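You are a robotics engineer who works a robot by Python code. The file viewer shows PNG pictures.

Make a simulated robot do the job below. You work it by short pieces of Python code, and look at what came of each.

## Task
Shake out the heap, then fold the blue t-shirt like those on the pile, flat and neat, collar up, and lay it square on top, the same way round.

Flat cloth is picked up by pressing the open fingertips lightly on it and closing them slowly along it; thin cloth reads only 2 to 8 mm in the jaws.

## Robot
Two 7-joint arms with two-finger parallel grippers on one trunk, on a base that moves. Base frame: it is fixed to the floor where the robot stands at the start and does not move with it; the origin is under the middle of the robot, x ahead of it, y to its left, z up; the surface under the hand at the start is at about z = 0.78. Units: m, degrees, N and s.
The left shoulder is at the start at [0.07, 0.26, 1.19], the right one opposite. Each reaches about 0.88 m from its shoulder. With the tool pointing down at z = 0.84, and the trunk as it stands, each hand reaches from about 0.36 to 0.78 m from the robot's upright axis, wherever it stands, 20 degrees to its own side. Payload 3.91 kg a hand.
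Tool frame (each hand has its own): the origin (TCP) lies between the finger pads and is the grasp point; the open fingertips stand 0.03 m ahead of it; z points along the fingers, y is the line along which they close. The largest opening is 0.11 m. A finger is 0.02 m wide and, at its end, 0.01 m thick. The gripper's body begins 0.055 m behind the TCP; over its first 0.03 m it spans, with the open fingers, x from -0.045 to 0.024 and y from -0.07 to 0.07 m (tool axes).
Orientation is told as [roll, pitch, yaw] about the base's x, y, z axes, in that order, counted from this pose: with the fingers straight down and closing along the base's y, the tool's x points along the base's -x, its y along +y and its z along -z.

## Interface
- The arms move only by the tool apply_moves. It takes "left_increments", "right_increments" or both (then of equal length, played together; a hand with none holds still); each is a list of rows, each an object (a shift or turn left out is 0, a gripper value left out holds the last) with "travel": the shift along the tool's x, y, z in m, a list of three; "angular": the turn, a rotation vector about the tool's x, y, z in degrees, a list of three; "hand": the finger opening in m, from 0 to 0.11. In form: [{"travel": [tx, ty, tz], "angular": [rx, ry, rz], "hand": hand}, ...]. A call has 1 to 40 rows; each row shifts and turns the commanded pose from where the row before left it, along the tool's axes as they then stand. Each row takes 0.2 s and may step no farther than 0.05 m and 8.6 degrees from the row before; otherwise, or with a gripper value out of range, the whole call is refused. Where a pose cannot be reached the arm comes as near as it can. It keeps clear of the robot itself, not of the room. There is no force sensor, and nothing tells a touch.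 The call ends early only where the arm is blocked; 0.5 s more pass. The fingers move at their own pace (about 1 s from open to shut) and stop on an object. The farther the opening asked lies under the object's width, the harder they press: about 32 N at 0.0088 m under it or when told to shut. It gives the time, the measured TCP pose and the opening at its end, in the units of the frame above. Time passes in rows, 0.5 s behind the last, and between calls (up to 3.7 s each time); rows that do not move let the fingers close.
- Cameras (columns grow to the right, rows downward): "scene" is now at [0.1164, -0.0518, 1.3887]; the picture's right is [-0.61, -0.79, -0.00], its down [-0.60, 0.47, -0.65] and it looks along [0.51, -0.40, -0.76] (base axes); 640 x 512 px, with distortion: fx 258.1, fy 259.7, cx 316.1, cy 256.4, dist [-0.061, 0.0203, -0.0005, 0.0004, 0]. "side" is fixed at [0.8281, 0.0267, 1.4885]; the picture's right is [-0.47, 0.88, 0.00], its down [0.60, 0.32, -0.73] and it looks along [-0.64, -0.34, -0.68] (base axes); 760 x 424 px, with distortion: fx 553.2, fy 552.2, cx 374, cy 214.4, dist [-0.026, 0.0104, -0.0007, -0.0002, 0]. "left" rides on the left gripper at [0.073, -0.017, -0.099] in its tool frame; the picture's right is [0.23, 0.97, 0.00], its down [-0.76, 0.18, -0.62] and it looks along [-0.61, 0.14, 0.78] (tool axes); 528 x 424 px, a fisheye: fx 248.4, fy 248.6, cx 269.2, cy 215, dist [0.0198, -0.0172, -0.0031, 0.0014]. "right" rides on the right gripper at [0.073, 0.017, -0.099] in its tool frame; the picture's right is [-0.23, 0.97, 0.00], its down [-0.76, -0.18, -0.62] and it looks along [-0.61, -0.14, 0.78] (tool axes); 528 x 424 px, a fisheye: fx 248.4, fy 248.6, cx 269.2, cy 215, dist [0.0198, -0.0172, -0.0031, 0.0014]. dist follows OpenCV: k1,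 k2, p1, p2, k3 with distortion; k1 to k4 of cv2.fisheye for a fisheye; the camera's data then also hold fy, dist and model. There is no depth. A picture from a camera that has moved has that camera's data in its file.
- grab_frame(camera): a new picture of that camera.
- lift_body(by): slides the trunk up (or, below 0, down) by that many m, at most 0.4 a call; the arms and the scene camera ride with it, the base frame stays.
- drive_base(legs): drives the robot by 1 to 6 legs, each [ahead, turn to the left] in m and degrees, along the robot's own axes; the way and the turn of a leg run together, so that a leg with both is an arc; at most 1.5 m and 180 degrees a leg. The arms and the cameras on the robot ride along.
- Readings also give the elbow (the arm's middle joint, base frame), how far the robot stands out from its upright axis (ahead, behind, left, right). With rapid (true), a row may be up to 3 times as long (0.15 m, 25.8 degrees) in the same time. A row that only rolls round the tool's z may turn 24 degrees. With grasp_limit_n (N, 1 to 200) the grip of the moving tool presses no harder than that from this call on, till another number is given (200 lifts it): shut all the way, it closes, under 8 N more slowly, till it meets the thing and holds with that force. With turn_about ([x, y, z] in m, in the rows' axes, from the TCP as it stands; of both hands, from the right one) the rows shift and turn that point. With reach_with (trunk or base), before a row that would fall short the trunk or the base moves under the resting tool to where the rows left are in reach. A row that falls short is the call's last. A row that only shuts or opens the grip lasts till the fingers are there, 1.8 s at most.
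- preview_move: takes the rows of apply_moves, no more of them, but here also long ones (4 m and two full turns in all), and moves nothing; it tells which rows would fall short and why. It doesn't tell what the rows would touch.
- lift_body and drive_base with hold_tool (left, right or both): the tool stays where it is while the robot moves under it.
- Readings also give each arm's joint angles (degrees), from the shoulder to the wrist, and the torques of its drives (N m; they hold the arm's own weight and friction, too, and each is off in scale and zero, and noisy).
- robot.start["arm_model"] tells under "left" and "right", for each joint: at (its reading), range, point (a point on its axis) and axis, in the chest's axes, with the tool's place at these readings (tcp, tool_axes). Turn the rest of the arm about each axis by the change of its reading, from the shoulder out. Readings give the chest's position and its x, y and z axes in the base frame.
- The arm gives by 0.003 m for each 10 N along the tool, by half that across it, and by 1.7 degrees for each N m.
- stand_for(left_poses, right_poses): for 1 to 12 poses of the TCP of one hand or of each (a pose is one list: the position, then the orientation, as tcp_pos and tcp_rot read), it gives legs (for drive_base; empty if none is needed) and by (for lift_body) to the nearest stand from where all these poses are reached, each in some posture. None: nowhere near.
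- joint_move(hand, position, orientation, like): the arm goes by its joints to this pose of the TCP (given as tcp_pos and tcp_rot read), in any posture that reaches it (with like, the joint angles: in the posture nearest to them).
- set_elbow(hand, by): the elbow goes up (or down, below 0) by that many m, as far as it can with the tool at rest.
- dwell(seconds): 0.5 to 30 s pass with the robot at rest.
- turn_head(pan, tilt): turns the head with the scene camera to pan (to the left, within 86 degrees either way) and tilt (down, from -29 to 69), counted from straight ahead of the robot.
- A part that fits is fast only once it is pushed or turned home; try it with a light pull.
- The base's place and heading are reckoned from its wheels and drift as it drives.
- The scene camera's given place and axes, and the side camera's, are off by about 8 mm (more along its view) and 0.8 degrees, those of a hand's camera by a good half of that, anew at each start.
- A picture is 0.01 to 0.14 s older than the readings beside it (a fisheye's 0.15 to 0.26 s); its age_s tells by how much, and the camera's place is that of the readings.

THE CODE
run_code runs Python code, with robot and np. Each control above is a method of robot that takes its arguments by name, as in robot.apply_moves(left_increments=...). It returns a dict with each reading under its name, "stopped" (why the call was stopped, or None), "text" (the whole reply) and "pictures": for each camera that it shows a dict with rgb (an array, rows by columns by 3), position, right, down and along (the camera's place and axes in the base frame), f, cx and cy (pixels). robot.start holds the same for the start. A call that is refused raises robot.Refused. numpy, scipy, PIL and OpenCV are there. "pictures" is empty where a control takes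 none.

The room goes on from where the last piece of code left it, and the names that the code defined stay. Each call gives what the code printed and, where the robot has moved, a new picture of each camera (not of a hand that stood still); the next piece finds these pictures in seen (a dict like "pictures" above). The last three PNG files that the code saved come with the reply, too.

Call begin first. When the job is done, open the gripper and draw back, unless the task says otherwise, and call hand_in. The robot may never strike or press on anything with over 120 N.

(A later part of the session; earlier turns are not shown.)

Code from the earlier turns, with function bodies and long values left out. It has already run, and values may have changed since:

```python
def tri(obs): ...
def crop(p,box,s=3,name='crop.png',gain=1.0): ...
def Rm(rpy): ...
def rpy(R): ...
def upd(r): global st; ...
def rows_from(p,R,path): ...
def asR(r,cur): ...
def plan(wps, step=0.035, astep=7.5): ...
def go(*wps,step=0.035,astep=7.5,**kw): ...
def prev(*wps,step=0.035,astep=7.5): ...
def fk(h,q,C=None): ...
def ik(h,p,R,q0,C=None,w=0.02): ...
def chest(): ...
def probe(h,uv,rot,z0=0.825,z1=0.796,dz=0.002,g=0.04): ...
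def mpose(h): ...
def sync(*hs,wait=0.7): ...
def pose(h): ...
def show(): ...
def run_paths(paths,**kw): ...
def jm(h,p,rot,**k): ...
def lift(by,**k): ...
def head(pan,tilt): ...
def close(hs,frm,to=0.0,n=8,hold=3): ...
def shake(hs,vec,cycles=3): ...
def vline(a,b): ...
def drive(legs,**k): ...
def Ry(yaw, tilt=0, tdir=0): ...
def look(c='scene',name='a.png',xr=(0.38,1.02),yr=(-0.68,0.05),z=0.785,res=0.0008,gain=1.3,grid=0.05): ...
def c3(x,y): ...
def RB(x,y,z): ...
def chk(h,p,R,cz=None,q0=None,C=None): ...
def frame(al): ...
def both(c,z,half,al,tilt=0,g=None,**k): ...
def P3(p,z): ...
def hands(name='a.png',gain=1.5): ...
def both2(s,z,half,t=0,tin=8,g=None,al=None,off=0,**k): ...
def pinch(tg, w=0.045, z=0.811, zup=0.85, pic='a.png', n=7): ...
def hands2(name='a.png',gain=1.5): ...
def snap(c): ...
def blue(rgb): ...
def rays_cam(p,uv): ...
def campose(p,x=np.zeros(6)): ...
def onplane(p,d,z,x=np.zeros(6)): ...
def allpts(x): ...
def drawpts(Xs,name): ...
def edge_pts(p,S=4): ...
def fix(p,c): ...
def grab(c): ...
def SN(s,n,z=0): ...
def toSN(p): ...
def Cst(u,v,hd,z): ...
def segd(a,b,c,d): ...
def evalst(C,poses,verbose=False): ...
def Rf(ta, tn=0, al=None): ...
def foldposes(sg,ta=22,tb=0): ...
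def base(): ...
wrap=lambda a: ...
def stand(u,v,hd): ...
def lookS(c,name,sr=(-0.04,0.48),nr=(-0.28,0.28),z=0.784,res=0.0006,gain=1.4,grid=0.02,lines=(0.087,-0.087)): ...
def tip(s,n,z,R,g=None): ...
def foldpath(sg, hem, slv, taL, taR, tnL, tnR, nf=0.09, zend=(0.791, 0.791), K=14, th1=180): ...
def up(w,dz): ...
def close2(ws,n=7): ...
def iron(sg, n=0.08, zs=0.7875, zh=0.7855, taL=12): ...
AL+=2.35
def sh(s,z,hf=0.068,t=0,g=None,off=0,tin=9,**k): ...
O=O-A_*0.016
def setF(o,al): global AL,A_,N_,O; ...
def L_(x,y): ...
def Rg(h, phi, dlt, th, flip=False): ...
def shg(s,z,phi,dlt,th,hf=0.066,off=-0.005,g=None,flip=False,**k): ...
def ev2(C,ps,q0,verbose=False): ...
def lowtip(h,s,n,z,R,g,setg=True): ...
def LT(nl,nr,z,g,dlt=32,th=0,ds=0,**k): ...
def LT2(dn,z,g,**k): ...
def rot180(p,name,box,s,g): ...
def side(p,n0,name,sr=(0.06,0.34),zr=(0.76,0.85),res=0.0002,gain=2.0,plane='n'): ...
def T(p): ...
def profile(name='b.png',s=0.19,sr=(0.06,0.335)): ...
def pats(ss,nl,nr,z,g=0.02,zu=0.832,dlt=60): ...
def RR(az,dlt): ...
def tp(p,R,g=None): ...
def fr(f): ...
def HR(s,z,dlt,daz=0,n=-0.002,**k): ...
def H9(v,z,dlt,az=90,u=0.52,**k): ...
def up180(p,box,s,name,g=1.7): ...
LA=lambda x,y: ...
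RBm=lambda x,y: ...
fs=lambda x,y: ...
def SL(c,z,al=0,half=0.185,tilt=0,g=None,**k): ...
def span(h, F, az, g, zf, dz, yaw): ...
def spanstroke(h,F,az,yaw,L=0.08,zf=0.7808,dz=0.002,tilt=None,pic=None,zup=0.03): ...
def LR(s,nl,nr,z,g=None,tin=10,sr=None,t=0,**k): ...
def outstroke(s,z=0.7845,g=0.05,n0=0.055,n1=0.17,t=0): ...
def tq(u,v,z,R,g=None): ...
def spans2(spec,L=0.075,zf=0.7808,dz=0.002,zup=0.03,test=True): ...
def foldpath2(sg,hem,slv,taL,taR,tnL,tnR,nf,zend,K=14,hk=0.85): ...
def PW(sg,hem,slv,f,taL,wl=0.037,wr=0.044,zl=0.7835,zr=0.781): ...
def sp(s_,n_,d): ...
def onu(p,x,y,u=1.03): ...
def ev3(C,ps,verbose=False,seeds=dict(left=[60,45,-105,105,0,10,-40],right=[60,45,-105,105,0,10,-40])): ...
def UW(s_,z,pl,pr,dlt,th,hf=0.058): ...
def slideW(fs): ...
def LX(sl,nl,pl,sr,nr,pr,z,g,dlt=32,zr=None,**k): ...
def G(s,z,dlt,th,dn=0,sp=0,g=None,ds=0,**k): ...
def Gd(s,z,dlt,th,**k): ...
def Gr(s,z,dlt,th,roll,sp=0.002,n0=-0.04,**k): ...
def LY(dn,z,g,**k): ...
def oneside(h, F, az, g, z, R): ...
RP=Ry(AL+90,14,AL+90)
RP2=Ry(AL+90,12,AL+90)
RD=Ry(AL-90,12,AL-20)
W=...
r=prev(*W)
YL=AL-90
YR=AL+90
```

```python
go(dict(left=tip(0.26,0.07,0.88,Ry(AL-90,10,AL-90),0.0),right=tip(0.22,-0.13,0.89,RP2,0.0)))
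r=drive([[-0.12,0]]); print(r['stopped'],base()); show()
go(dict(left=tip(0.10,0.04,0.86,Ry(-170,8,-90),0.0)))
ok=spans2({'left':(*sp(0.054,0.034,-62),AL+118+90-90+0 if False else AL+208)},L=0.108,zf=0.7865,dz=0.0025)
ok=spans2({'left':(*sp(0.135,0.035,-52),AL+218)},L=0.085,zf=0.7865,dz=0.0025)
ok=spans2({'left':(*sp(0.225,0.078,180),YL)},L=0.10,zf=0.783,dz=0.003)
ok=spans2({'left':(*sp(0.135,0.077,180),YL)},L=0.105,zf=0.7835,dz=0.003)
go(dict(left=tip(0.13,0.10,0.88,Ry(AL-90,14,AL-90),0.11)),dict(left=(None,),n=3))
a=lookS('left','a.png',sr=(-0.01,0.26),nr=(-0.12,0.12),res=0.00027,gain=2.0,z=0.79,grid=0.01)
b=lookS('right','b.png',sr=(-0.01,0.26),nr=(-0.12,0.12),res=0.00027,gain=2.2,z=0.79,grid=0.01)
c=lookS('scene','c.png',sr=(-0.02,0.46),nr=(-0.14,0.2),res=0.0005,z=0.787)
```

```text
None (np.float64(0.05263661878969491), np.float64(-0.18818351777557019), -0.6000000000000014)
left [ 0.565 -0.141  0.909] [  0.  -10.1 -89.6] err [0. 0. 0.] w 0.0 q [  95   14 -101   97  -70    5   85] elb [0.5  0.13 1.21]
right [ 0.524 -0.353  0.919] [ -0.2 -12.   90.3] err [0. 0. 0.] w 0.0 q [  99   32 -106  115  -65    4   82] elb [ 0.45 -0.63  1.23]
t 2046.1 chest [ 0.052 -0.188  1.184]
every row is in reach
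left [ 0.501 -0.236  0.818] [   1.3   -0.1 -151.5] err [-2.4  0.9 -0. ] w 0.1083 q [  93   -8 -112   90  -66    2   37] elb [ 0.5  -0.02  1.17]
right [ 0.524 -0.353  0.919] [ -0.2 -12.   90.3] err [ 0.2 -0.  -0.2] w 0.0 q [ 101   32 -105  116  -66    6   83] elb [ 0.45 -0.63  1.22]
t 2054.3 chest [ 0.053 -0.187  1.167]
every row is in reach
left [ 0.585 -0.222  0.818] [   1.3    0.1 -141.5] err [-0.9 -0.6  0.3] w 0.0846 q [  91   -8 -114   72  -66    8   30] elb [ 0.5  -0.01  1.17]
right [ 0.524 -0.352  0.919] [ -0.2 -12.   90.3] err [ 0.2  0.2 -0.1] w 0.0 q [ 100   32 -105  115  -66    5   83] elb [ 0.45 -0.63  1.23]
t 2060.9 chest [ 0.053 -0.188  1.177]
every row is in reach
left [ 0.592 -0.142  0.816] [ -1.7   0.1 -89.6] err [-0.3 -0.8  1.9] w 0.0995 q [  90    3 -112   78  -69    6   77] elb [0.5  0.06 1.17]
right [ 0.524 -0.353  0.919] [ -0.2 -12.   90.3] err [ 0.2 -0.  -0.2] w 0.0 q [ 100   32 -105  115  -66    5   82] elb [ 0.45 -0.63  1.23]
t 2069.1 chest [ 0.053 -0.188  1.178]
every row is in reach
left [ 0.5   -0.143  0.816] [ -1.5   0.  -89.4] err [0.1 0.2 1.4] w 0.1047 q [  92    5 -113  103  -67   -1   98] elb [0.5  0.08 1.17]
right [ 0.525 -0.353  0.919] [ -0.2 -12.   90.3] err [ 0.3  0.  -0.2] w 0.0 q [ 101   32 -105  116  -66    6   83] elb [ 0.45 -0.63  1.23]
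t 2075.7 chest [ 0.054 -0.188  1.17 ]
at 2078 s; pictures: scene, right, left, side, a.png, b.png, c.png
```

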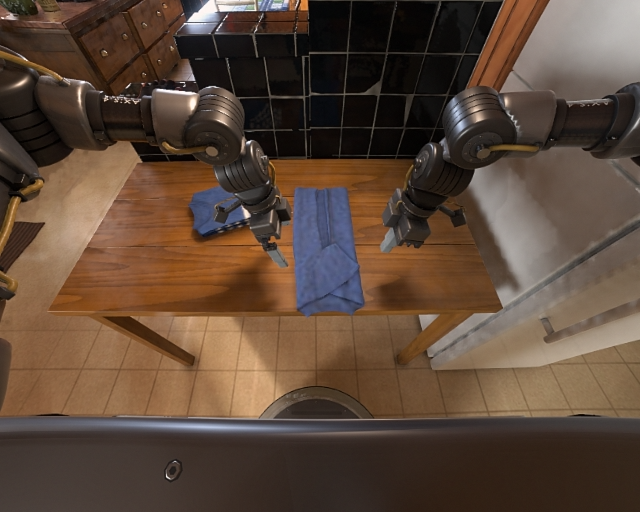

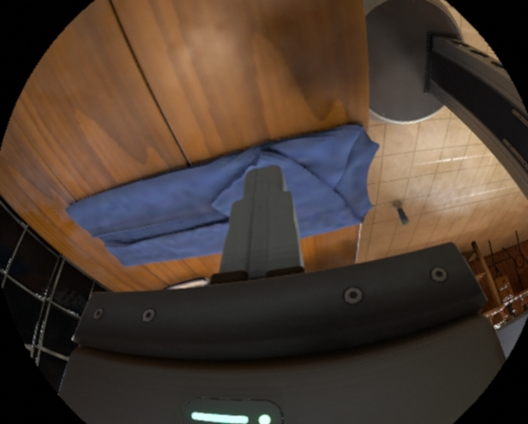

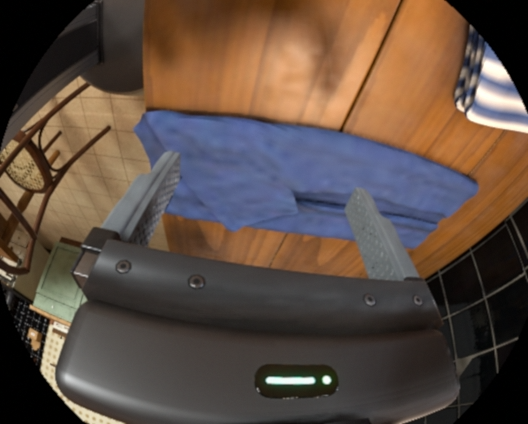

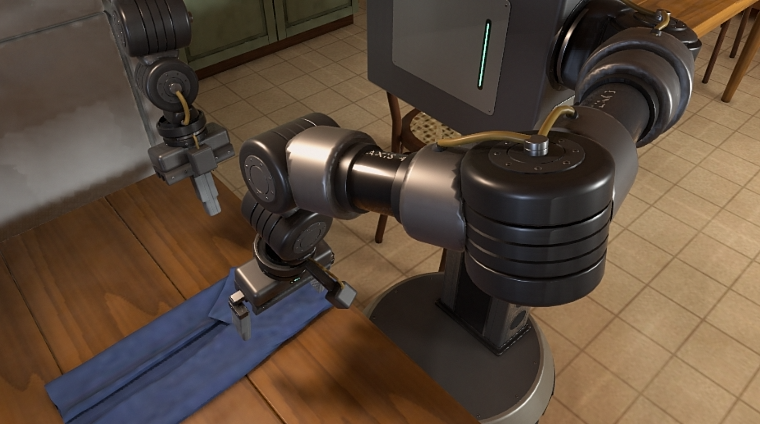

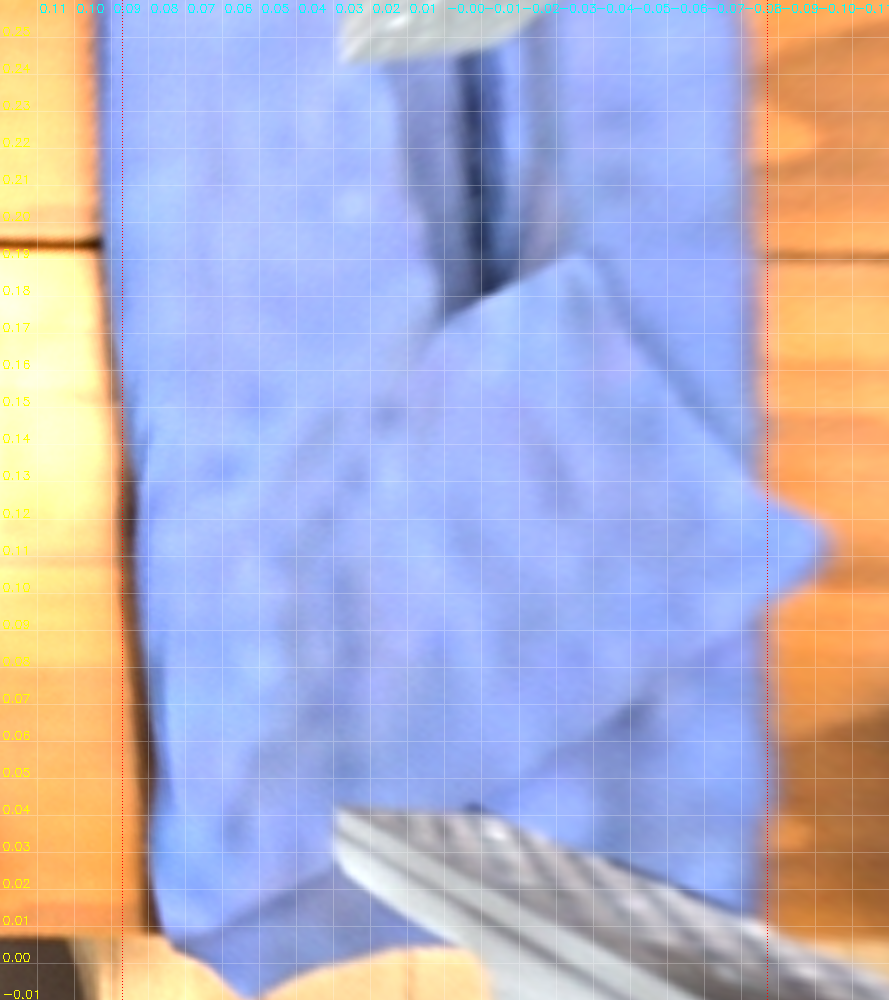

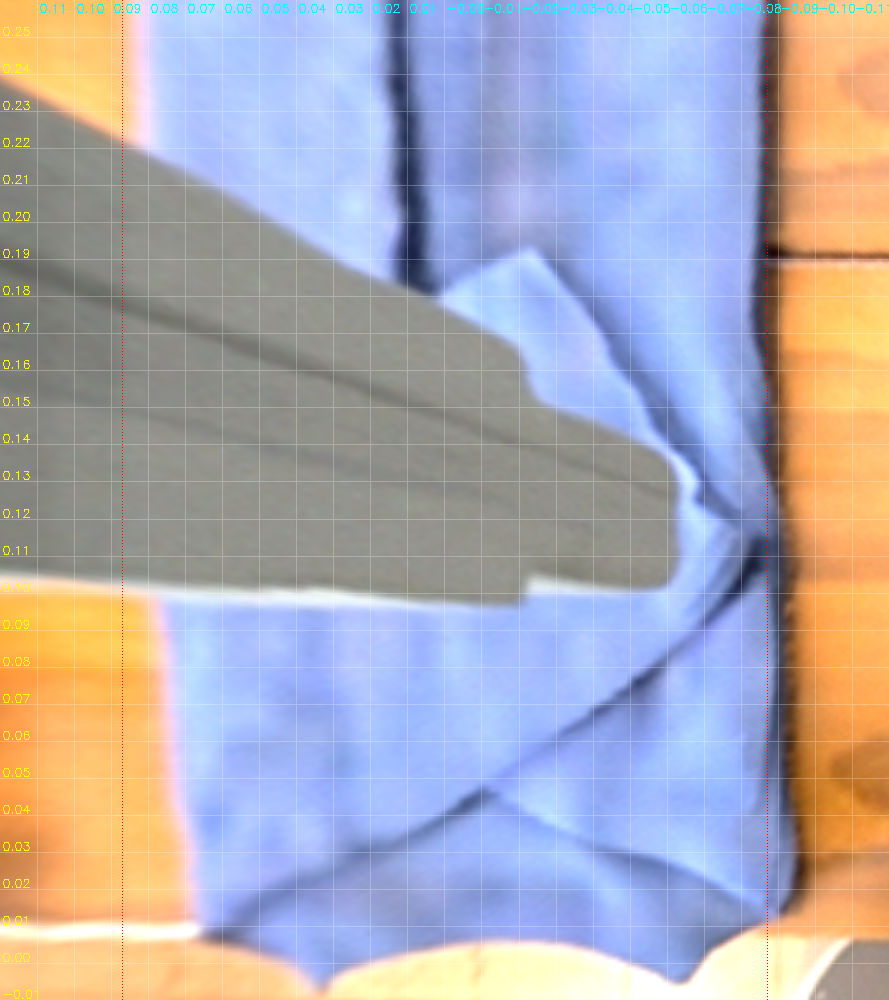

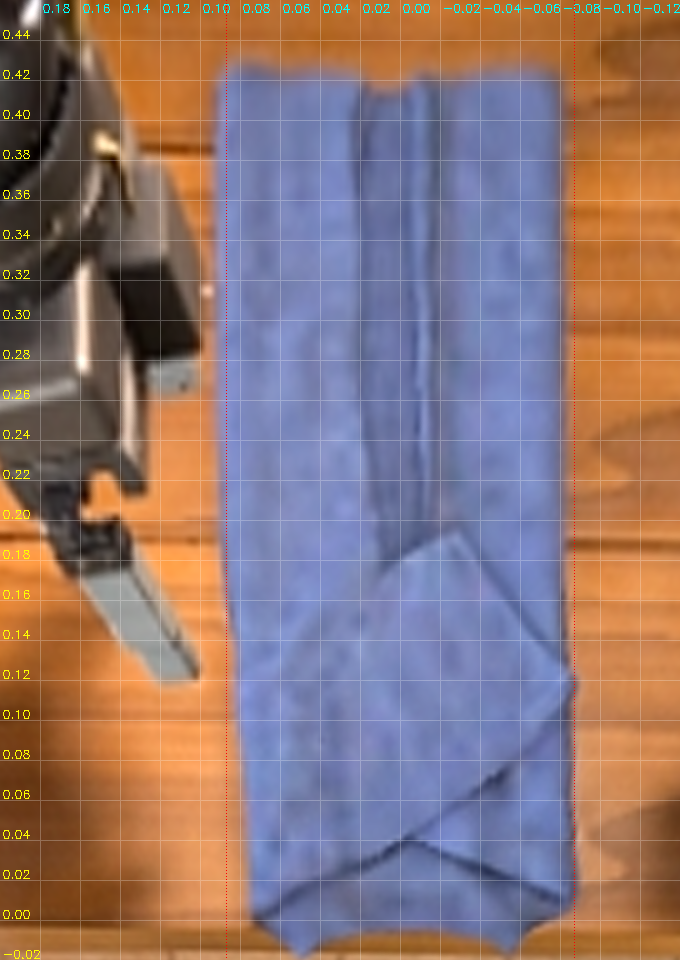

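```python
setF(SN(-0.007,-0.0065),AL+1.7); print(O,AL)
ok=spans2({'right':(*sp(0.235,-0.0755,180),YR)},L=0.10,zf=0.783,dz=0.003)
ok=spans2({'right':(*sp(0.145,-0.0745,180),YR)},L=0.105,zf=0.7845,dz=0.003)
go(LR(0.14,0.08,-0.08,0.86,0.09,tin=16),dict(left=(None,),n=3))
a=lookS('left','a.png',sr=(-0.01,0.26),nr=(-0.12,0.12),res=0.00027,gain=2.0,z=0.79,grid=0.01)
b=lookS('right','b.png',sr=(-0.01,0.26),nr=(-0.12,0.12),res=0.00027,gain=2.2,z=0.79,grid=0.01)
c=lookS('scene','c.png',sr=(-0.02,0.46),nr=(-0.14,0.2),res=0.0005,z=0.787)
```

```text
[ 0.415 -0.227  0.   ] 2.2
every row is in reach
left [ 0.549 -0.113  0.91 ] [  0.1 -13.9 -89.6] err [-1.7 -1.1  0.6] w 0.1097 q [  99   21 -106  106  -62    6   87] elb [0.49 0.17 1.22]
right [ 0.598 -0.296  0.815] [ 1.4 -0.2 90.4] err [-0.7 -0.5  0.9] w 0.0997 q [  92    9 -114   82  -67    6   73] elb [ 0.5  -0.49  1.17]
t 2084.2 chest [ 0.053 -0.189  1.171]
every row is in reach
left [ 0.549 -0.113  0.91 ] [  0.1 -13.9 -89.6] err [-1.7 -1.3  0.5] w 0.1097 q [ 100   21 -105  106  -62    6   88] elb [0.49 0.17 1.22]
right [ 0.506 -0.299  0.816] [ 1.5  0.  90.2] err [-0.6 -0.9  0.2] w 0.1046 q [  92   14 -111  106  -70   -3   90] elb [ 0.49 -0.51  1.17]
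t 2090.8 chest [ 0.053 -0.187  1.168]
at 2094 s; pictures: scene, right, left, side, a.png, b.png, c.png
```

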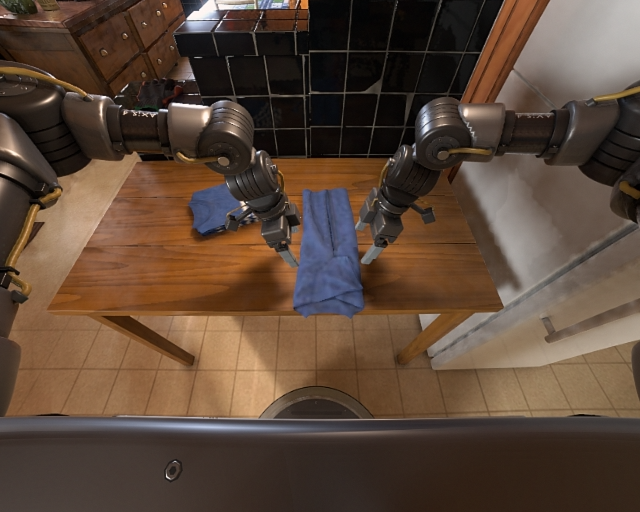

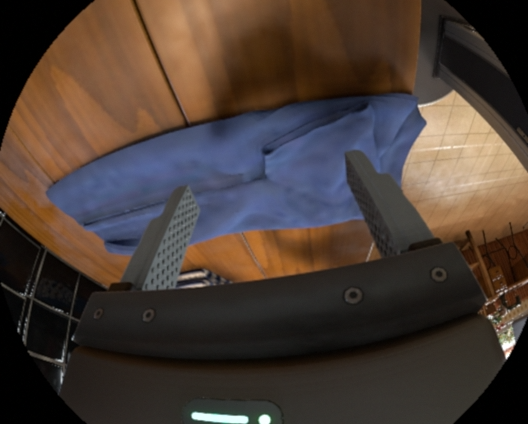

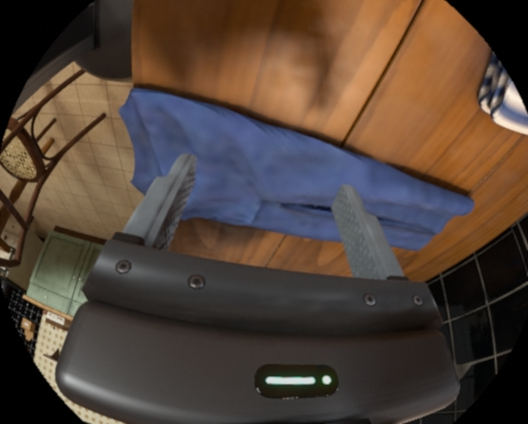

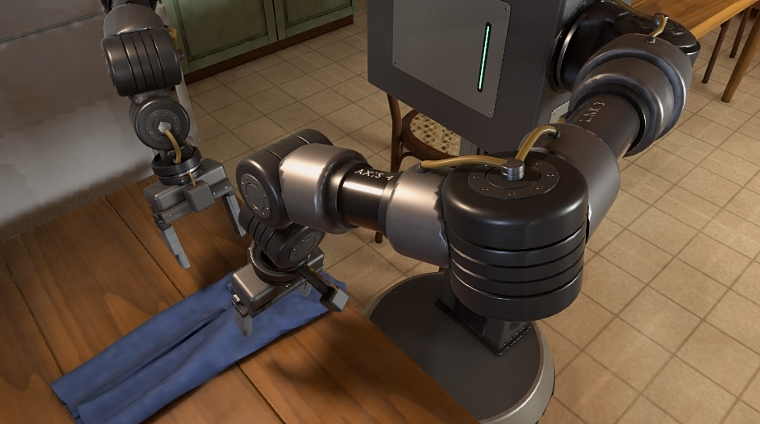

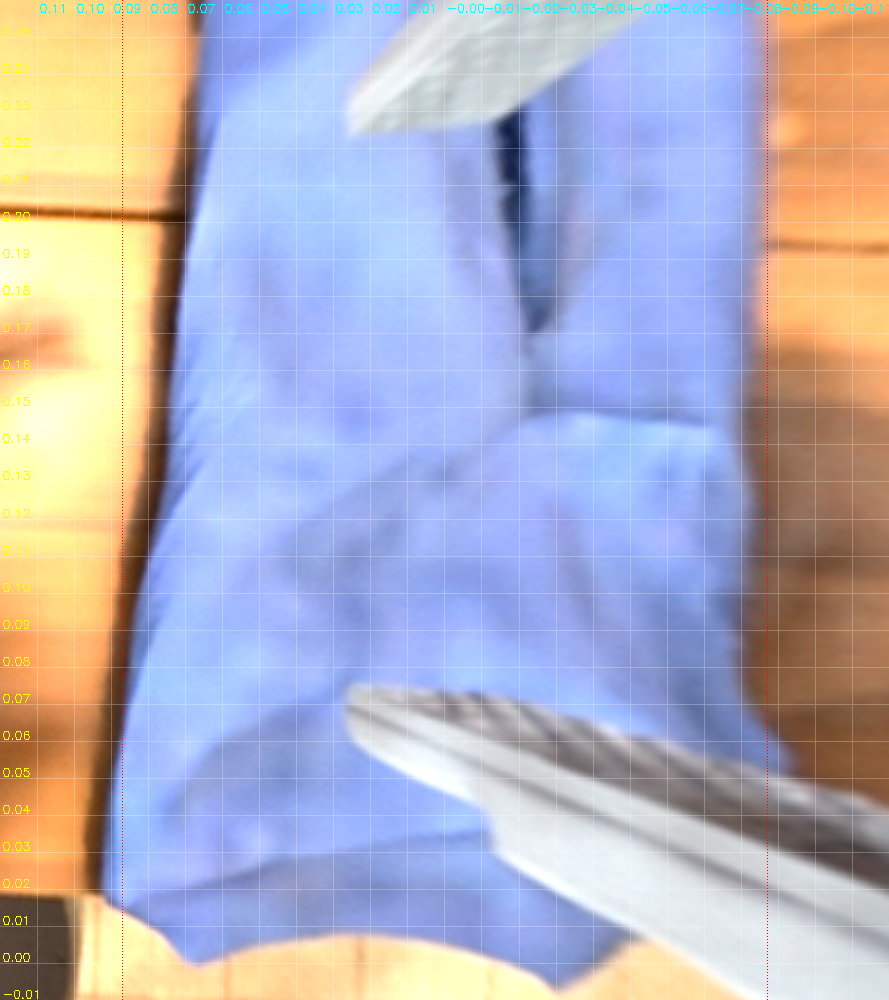

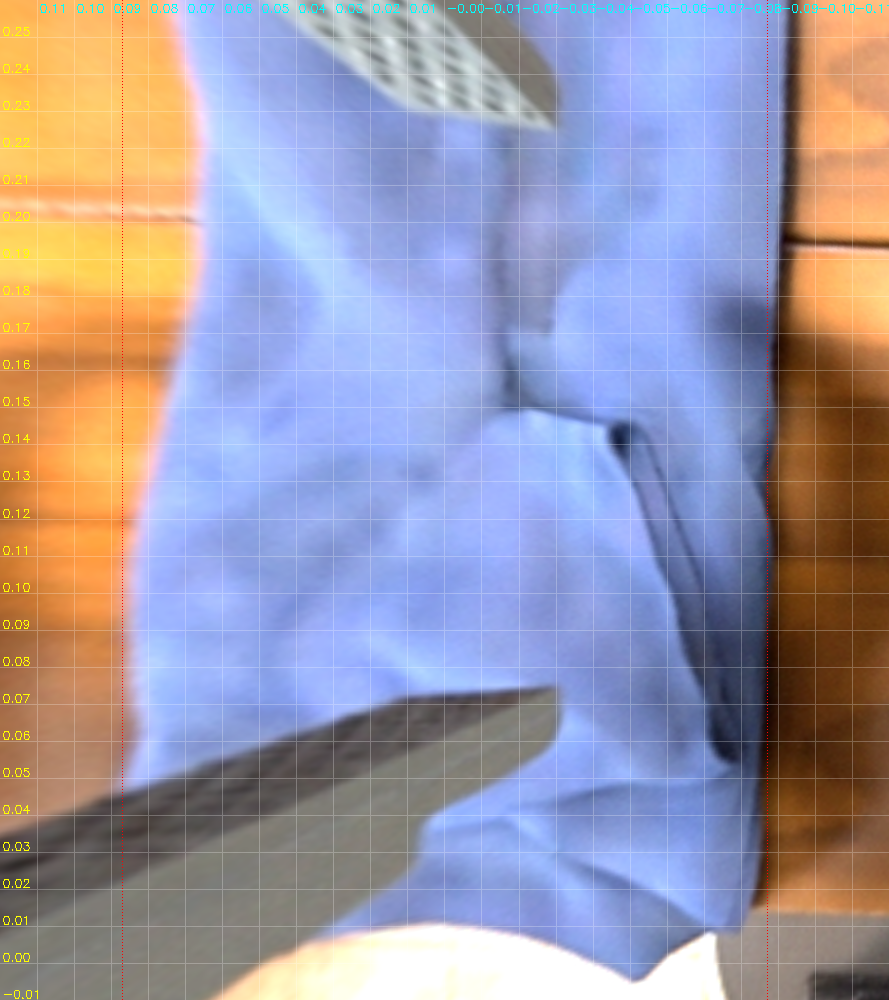

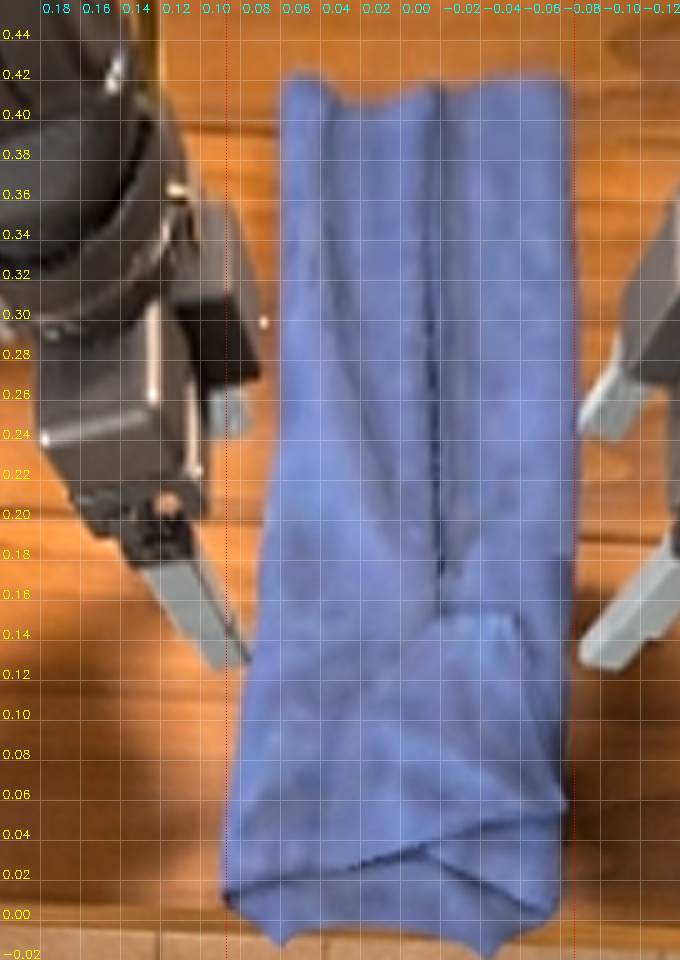

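```python
go(LR(0.2,0.10,-0.10,0.89,0.09,tin=14))
r=drive([[0.12,0]]); print(r['stopped'],base())
go(dict(left=tip(0.34,0.05,0.87,Ry(AL-90,8,AL-60),0.11),right=tip(0.27,-0.09,0.87,Ry(AL+90,18,AL+90),0.11)),dict(left=(None,),n=3)); show()
a=lookS('left','a.png',sr=(0.14,0.45),nr=(-0.11,0.12),res=0.0003,gain=2.0,z=0.79,grid=0.01)
b=lookS('right','b.png',sr=(0.14,0.45),nr=(-0.11,0.12),res=0.0003,gain=2.3,z=0.79,grid=0.01)
c=lookS('scene','c.png',sr=(-0.02,0.46),nr=(-0.14,0.2),res=0.0005,z=0.787)
```

```text
None (np.float64(0.17186571437549378), np.float64(-0.18897898354632242), -0.6000000000000014)
left [ 0.749 -0.161  0.899] [  4.   -6.8 -88.2] err [-1.3 -0.5 -0.4] w 0.1095 q [  99    5 -109   80  -66   10   79] elb [0.62 0.07 1.22]
right [ 0.691 -0.318  0.899] [ -0.1 -18.1  92.3] err [ 1.9 -1.8  0.8] w 0.1095 q [  96   28 -102  102  -62    8   72] elb [ 0.58 -0.6   1.19]
t 2098.9 chest [ 0.173 -0.19   1.168]
at 2099 s; pictures: scene, right, left, side, a.png, b.png, c.png
```

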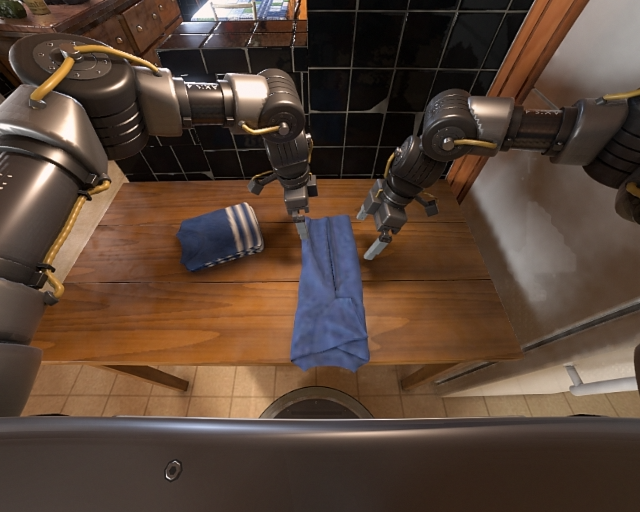

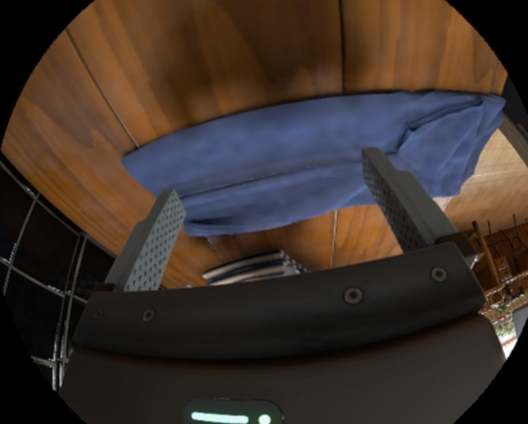

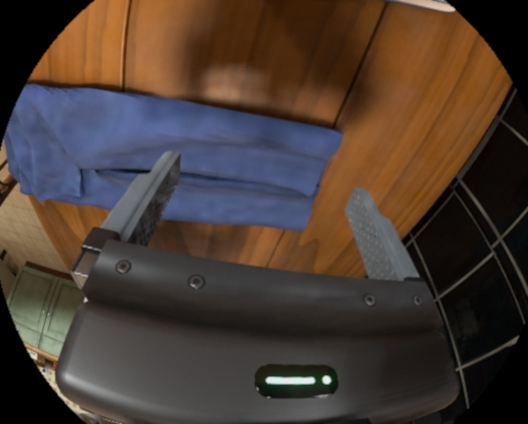

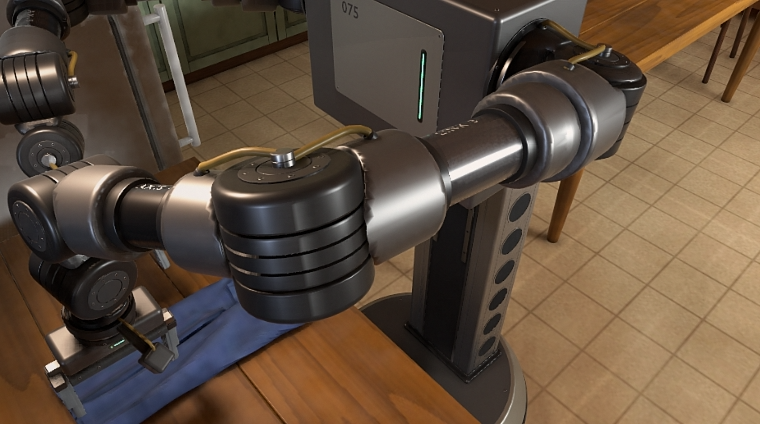

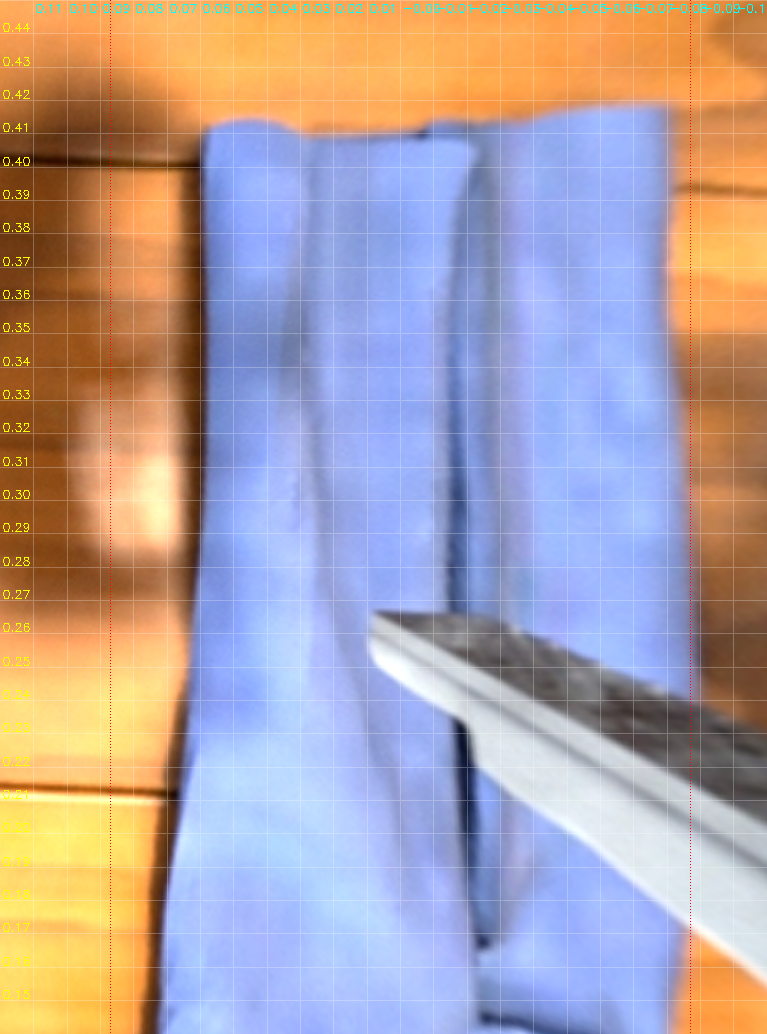

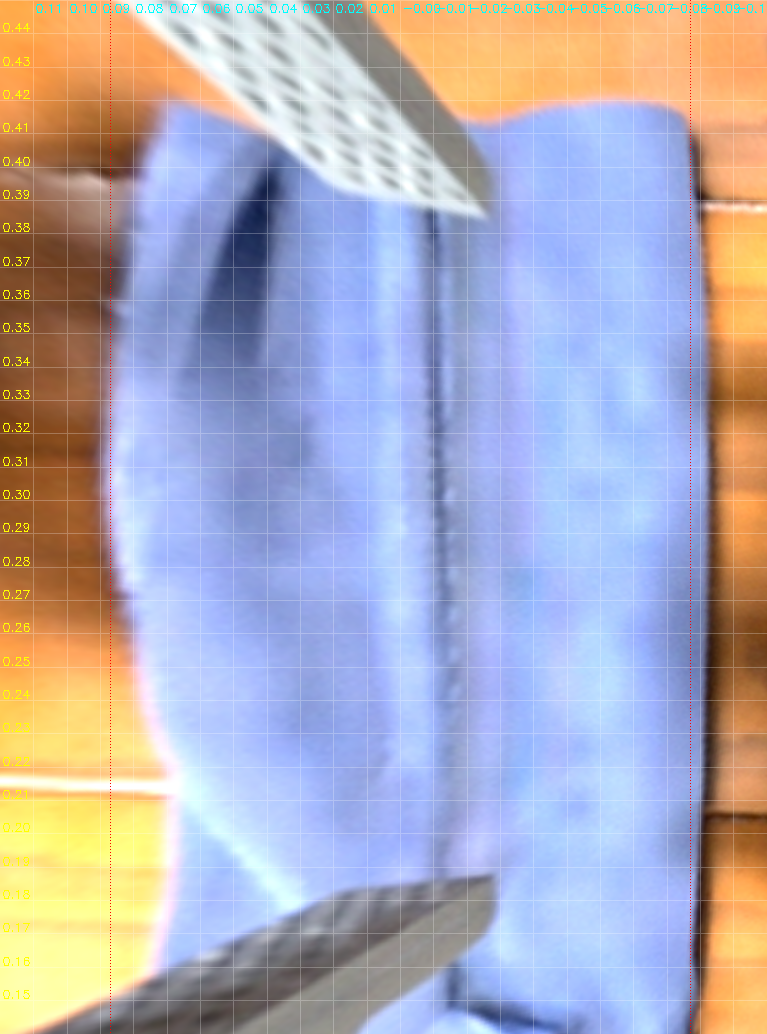

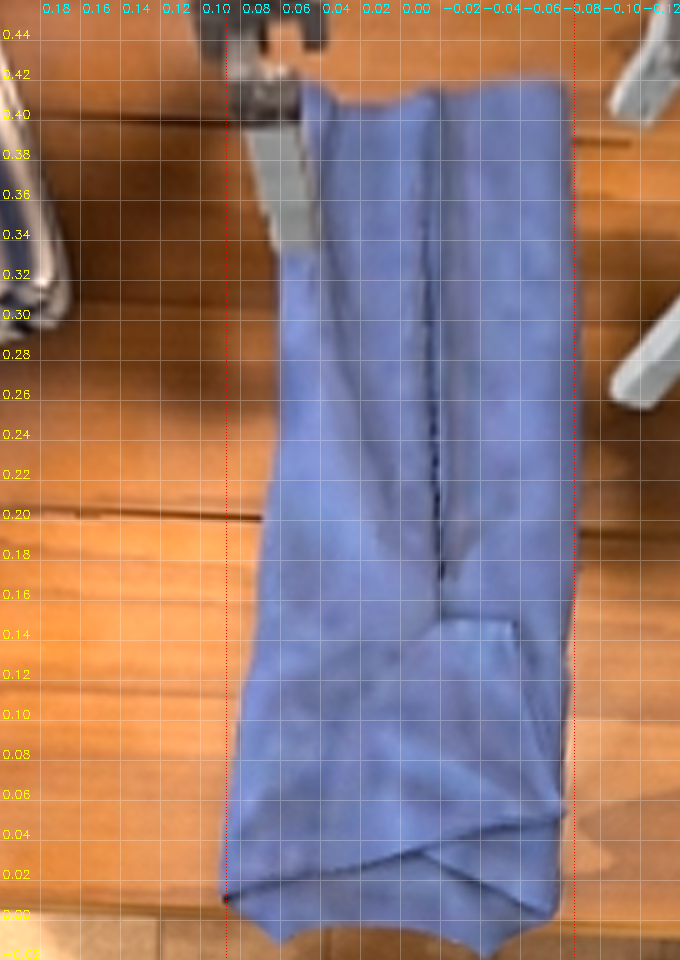

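```python
RP=Ry(AL+90,24,AL+90); RD=Ry(AL-90,7,AL-90)
W=[dict(right=tip(0.30,-0.058,0.815,RP,0.10),left=tip(0.315,0.010,0.82,RD,0.11)),dict(left=(None,),n=1),
   dict(right=tip(0.30,-0.058,0.7875,RP),left=tip(0.315,0.010,0.7868,RD),step=0.007),dict(left=(None,),n=1),
   dict(left=tip(0.333,0.040,0.7868,RD),step=0.004),dict(left=(None,),n=2)]
W3=[dict(left=tip(0.333,0.040,0.815,RD),step=0.01),dict(left=tip(0.32,0.06,0.875,RD)),dict(left=(None,),n=2)]
r=prev(*W,*W3); assert 'short' not in r['text']
go(*W); show(); go(*W3)
a=lookS('left','a.png',sr=(0.14,0.45),nr=(-0.11,0.12),res=0.0003,gain=2.0,z=0.79,grid=0.01)
c=lookS('scene','c.png',sr=(-0.02,0.46),nr=(-0.14,0.2),res=0.0005,z=0.787)
```

```text
every row is in reach
left [ 0.745 -0.172  0.817] [  0.   -6.8 -87.8] err [-1.1 -1.7  0.2] w 0.1095 q [  90    2 -112   70  -63    9   74] elb [0.62 0.05 1.16]
right [ 0.719 -0.289  0.816] [ -0.4 -23.8  92.4] err [ 1.2 -3.4  0.8] w 0.0996 q [  85   24 -104   88  -52    7   62] elb [ 0.59 -0.58  1.13]
t 2103.0 chest [ 0.171 -0.189  1.171]
at 2105 s; pictures: scene, right, left, side, a.png, c.png
```

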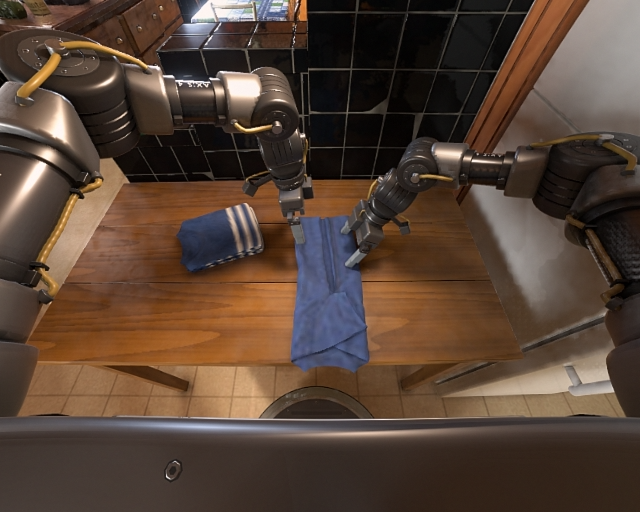

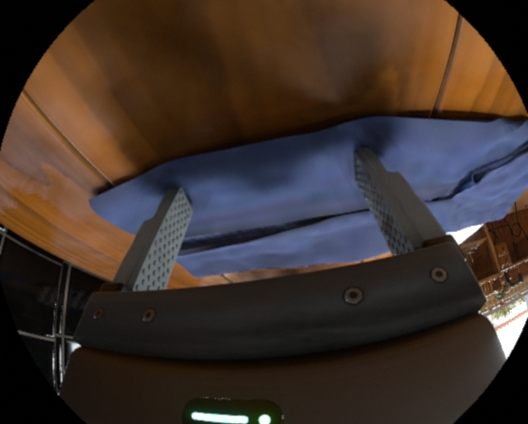

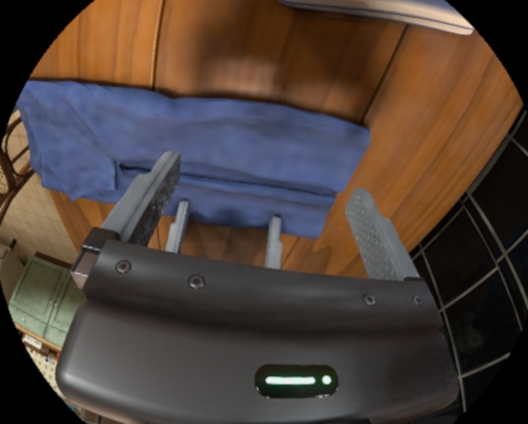

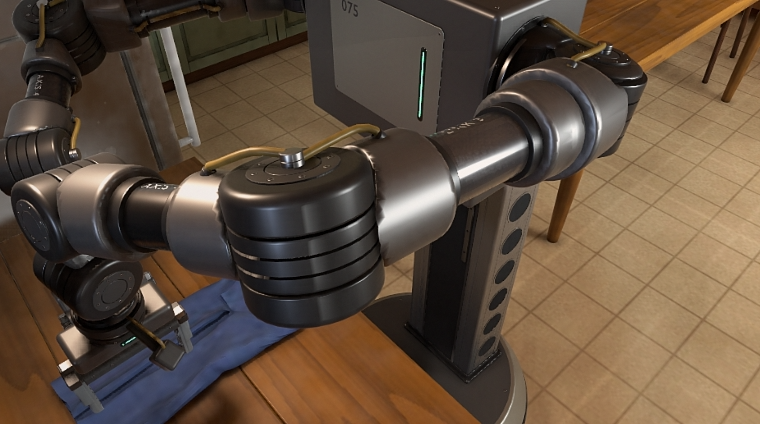

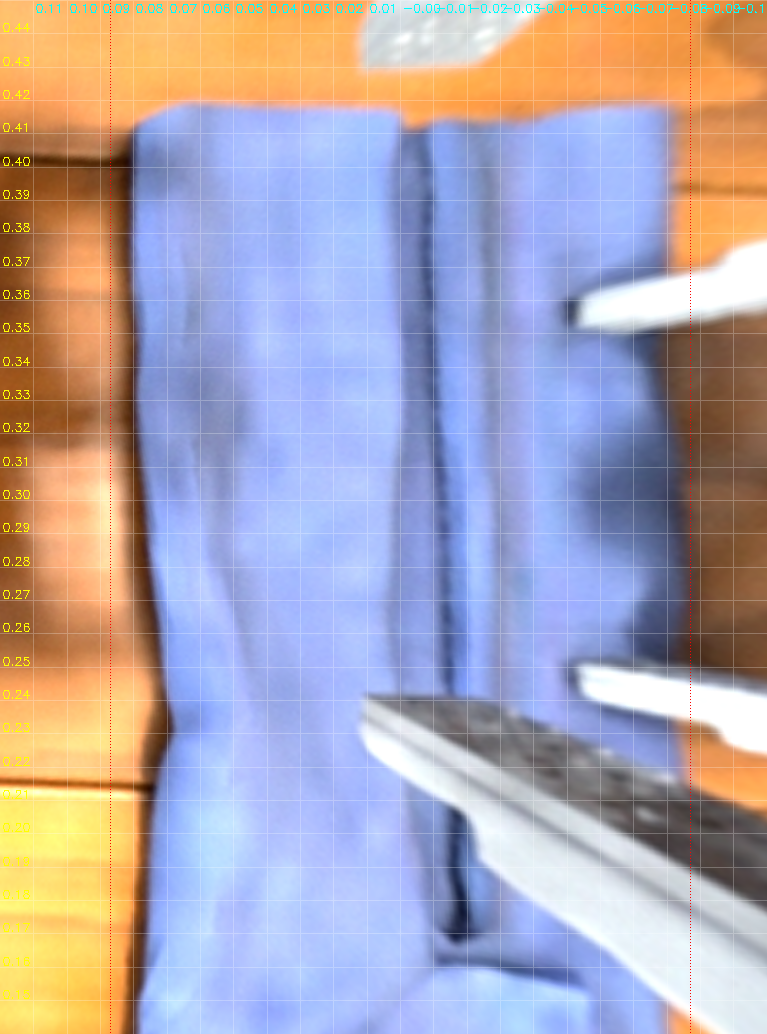

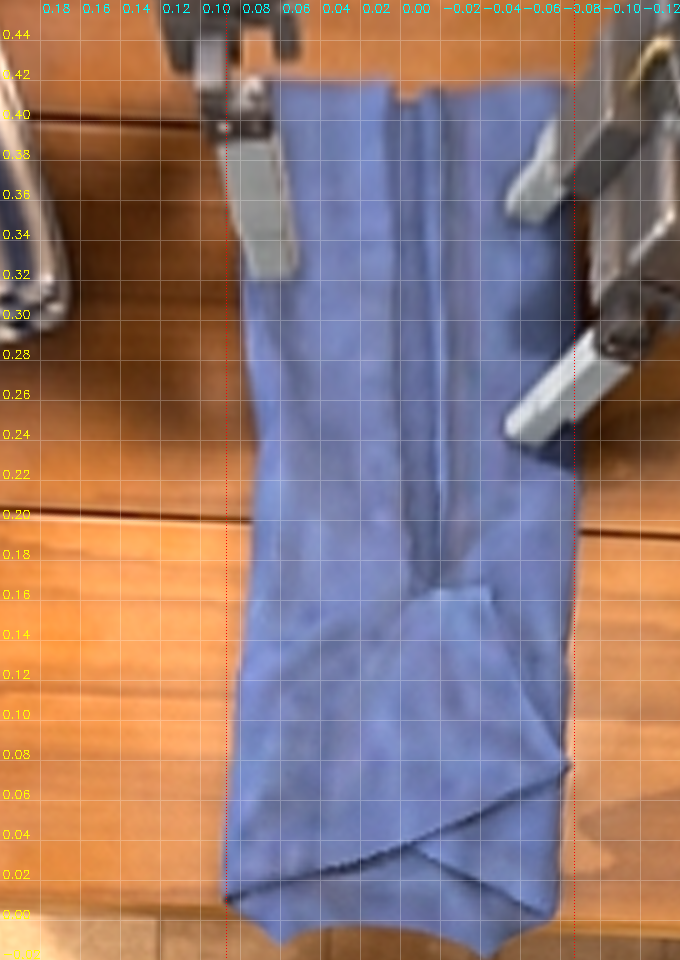

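```python
go(dict(right=tip(0.30,-0.058,0.815,RP),step=0.01))
W=[dict(right=tip(0.228,-0.064,0.815,RP,0.10),left=tip(0.205,0.024,0.82,RD,0.11)),dict(left=(None,),n=1),
   dict(right=tip(0.228,-0.064,0.7878,RP),left=tip(0.205,0.024,0.7872,RD),step=0.007),dict(left=(None,),n=1),
   dict(left=tip(0.228,0.048,0.7872,RD),step=0.004),dict(left=(None,),n=2)]
W3=[dict(left=tip(0.228,0.048,0.815,RD),right=tip(0.228,-0.064,0.815,RP),step=0.01),dict(left=tip(0.24,0.11,0.885,RD),right=tip(0.24,-0.11,0.875,RP)),dict(left=(None,),n=2)]
r=prev(*W,*W3); assert 'short' not in r['text']
go(*W); show(); go(*W3)
a=lookS('left','a.png',sr=(0.0,0.45),nr=(-0.11,0.12),res=0.00045,gain=2.0,z=0.79)
b=lookS('right','b.png',sr=(0.0,0.45),nr=(-0.11,0.12),res=0.00045,gain=2.3,z=0.79)
c=lookS('scene','c.png',sr=(-0.02,0.46),nr=(-0.14,0.2),res=0.0005,z=0.787)
```

```text
every row is in reach
left [ 0.641 -0.168  0.819] [ -0.1  -6.8 -87.8] err [ 0.1 -0.9  1.6] w 0.1095 q [  91    7 -109   99  -64   -3   94] elb [0.62 0.09 1.16]
right [ 0.648 -0.296  0.817] [  0.  -23.8  92.2] err [ 2.6 -1.5  1.3] w 0.0996 q [  84   30 -104  106  -52   -2   71] elb [ 0.58 -0.61  1.12]
t 2110.1 chest [ 0.17  -0.19   1.164]
at 2112 s; pictures: scene, right, left, side, a.png, b.png, c.png
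```

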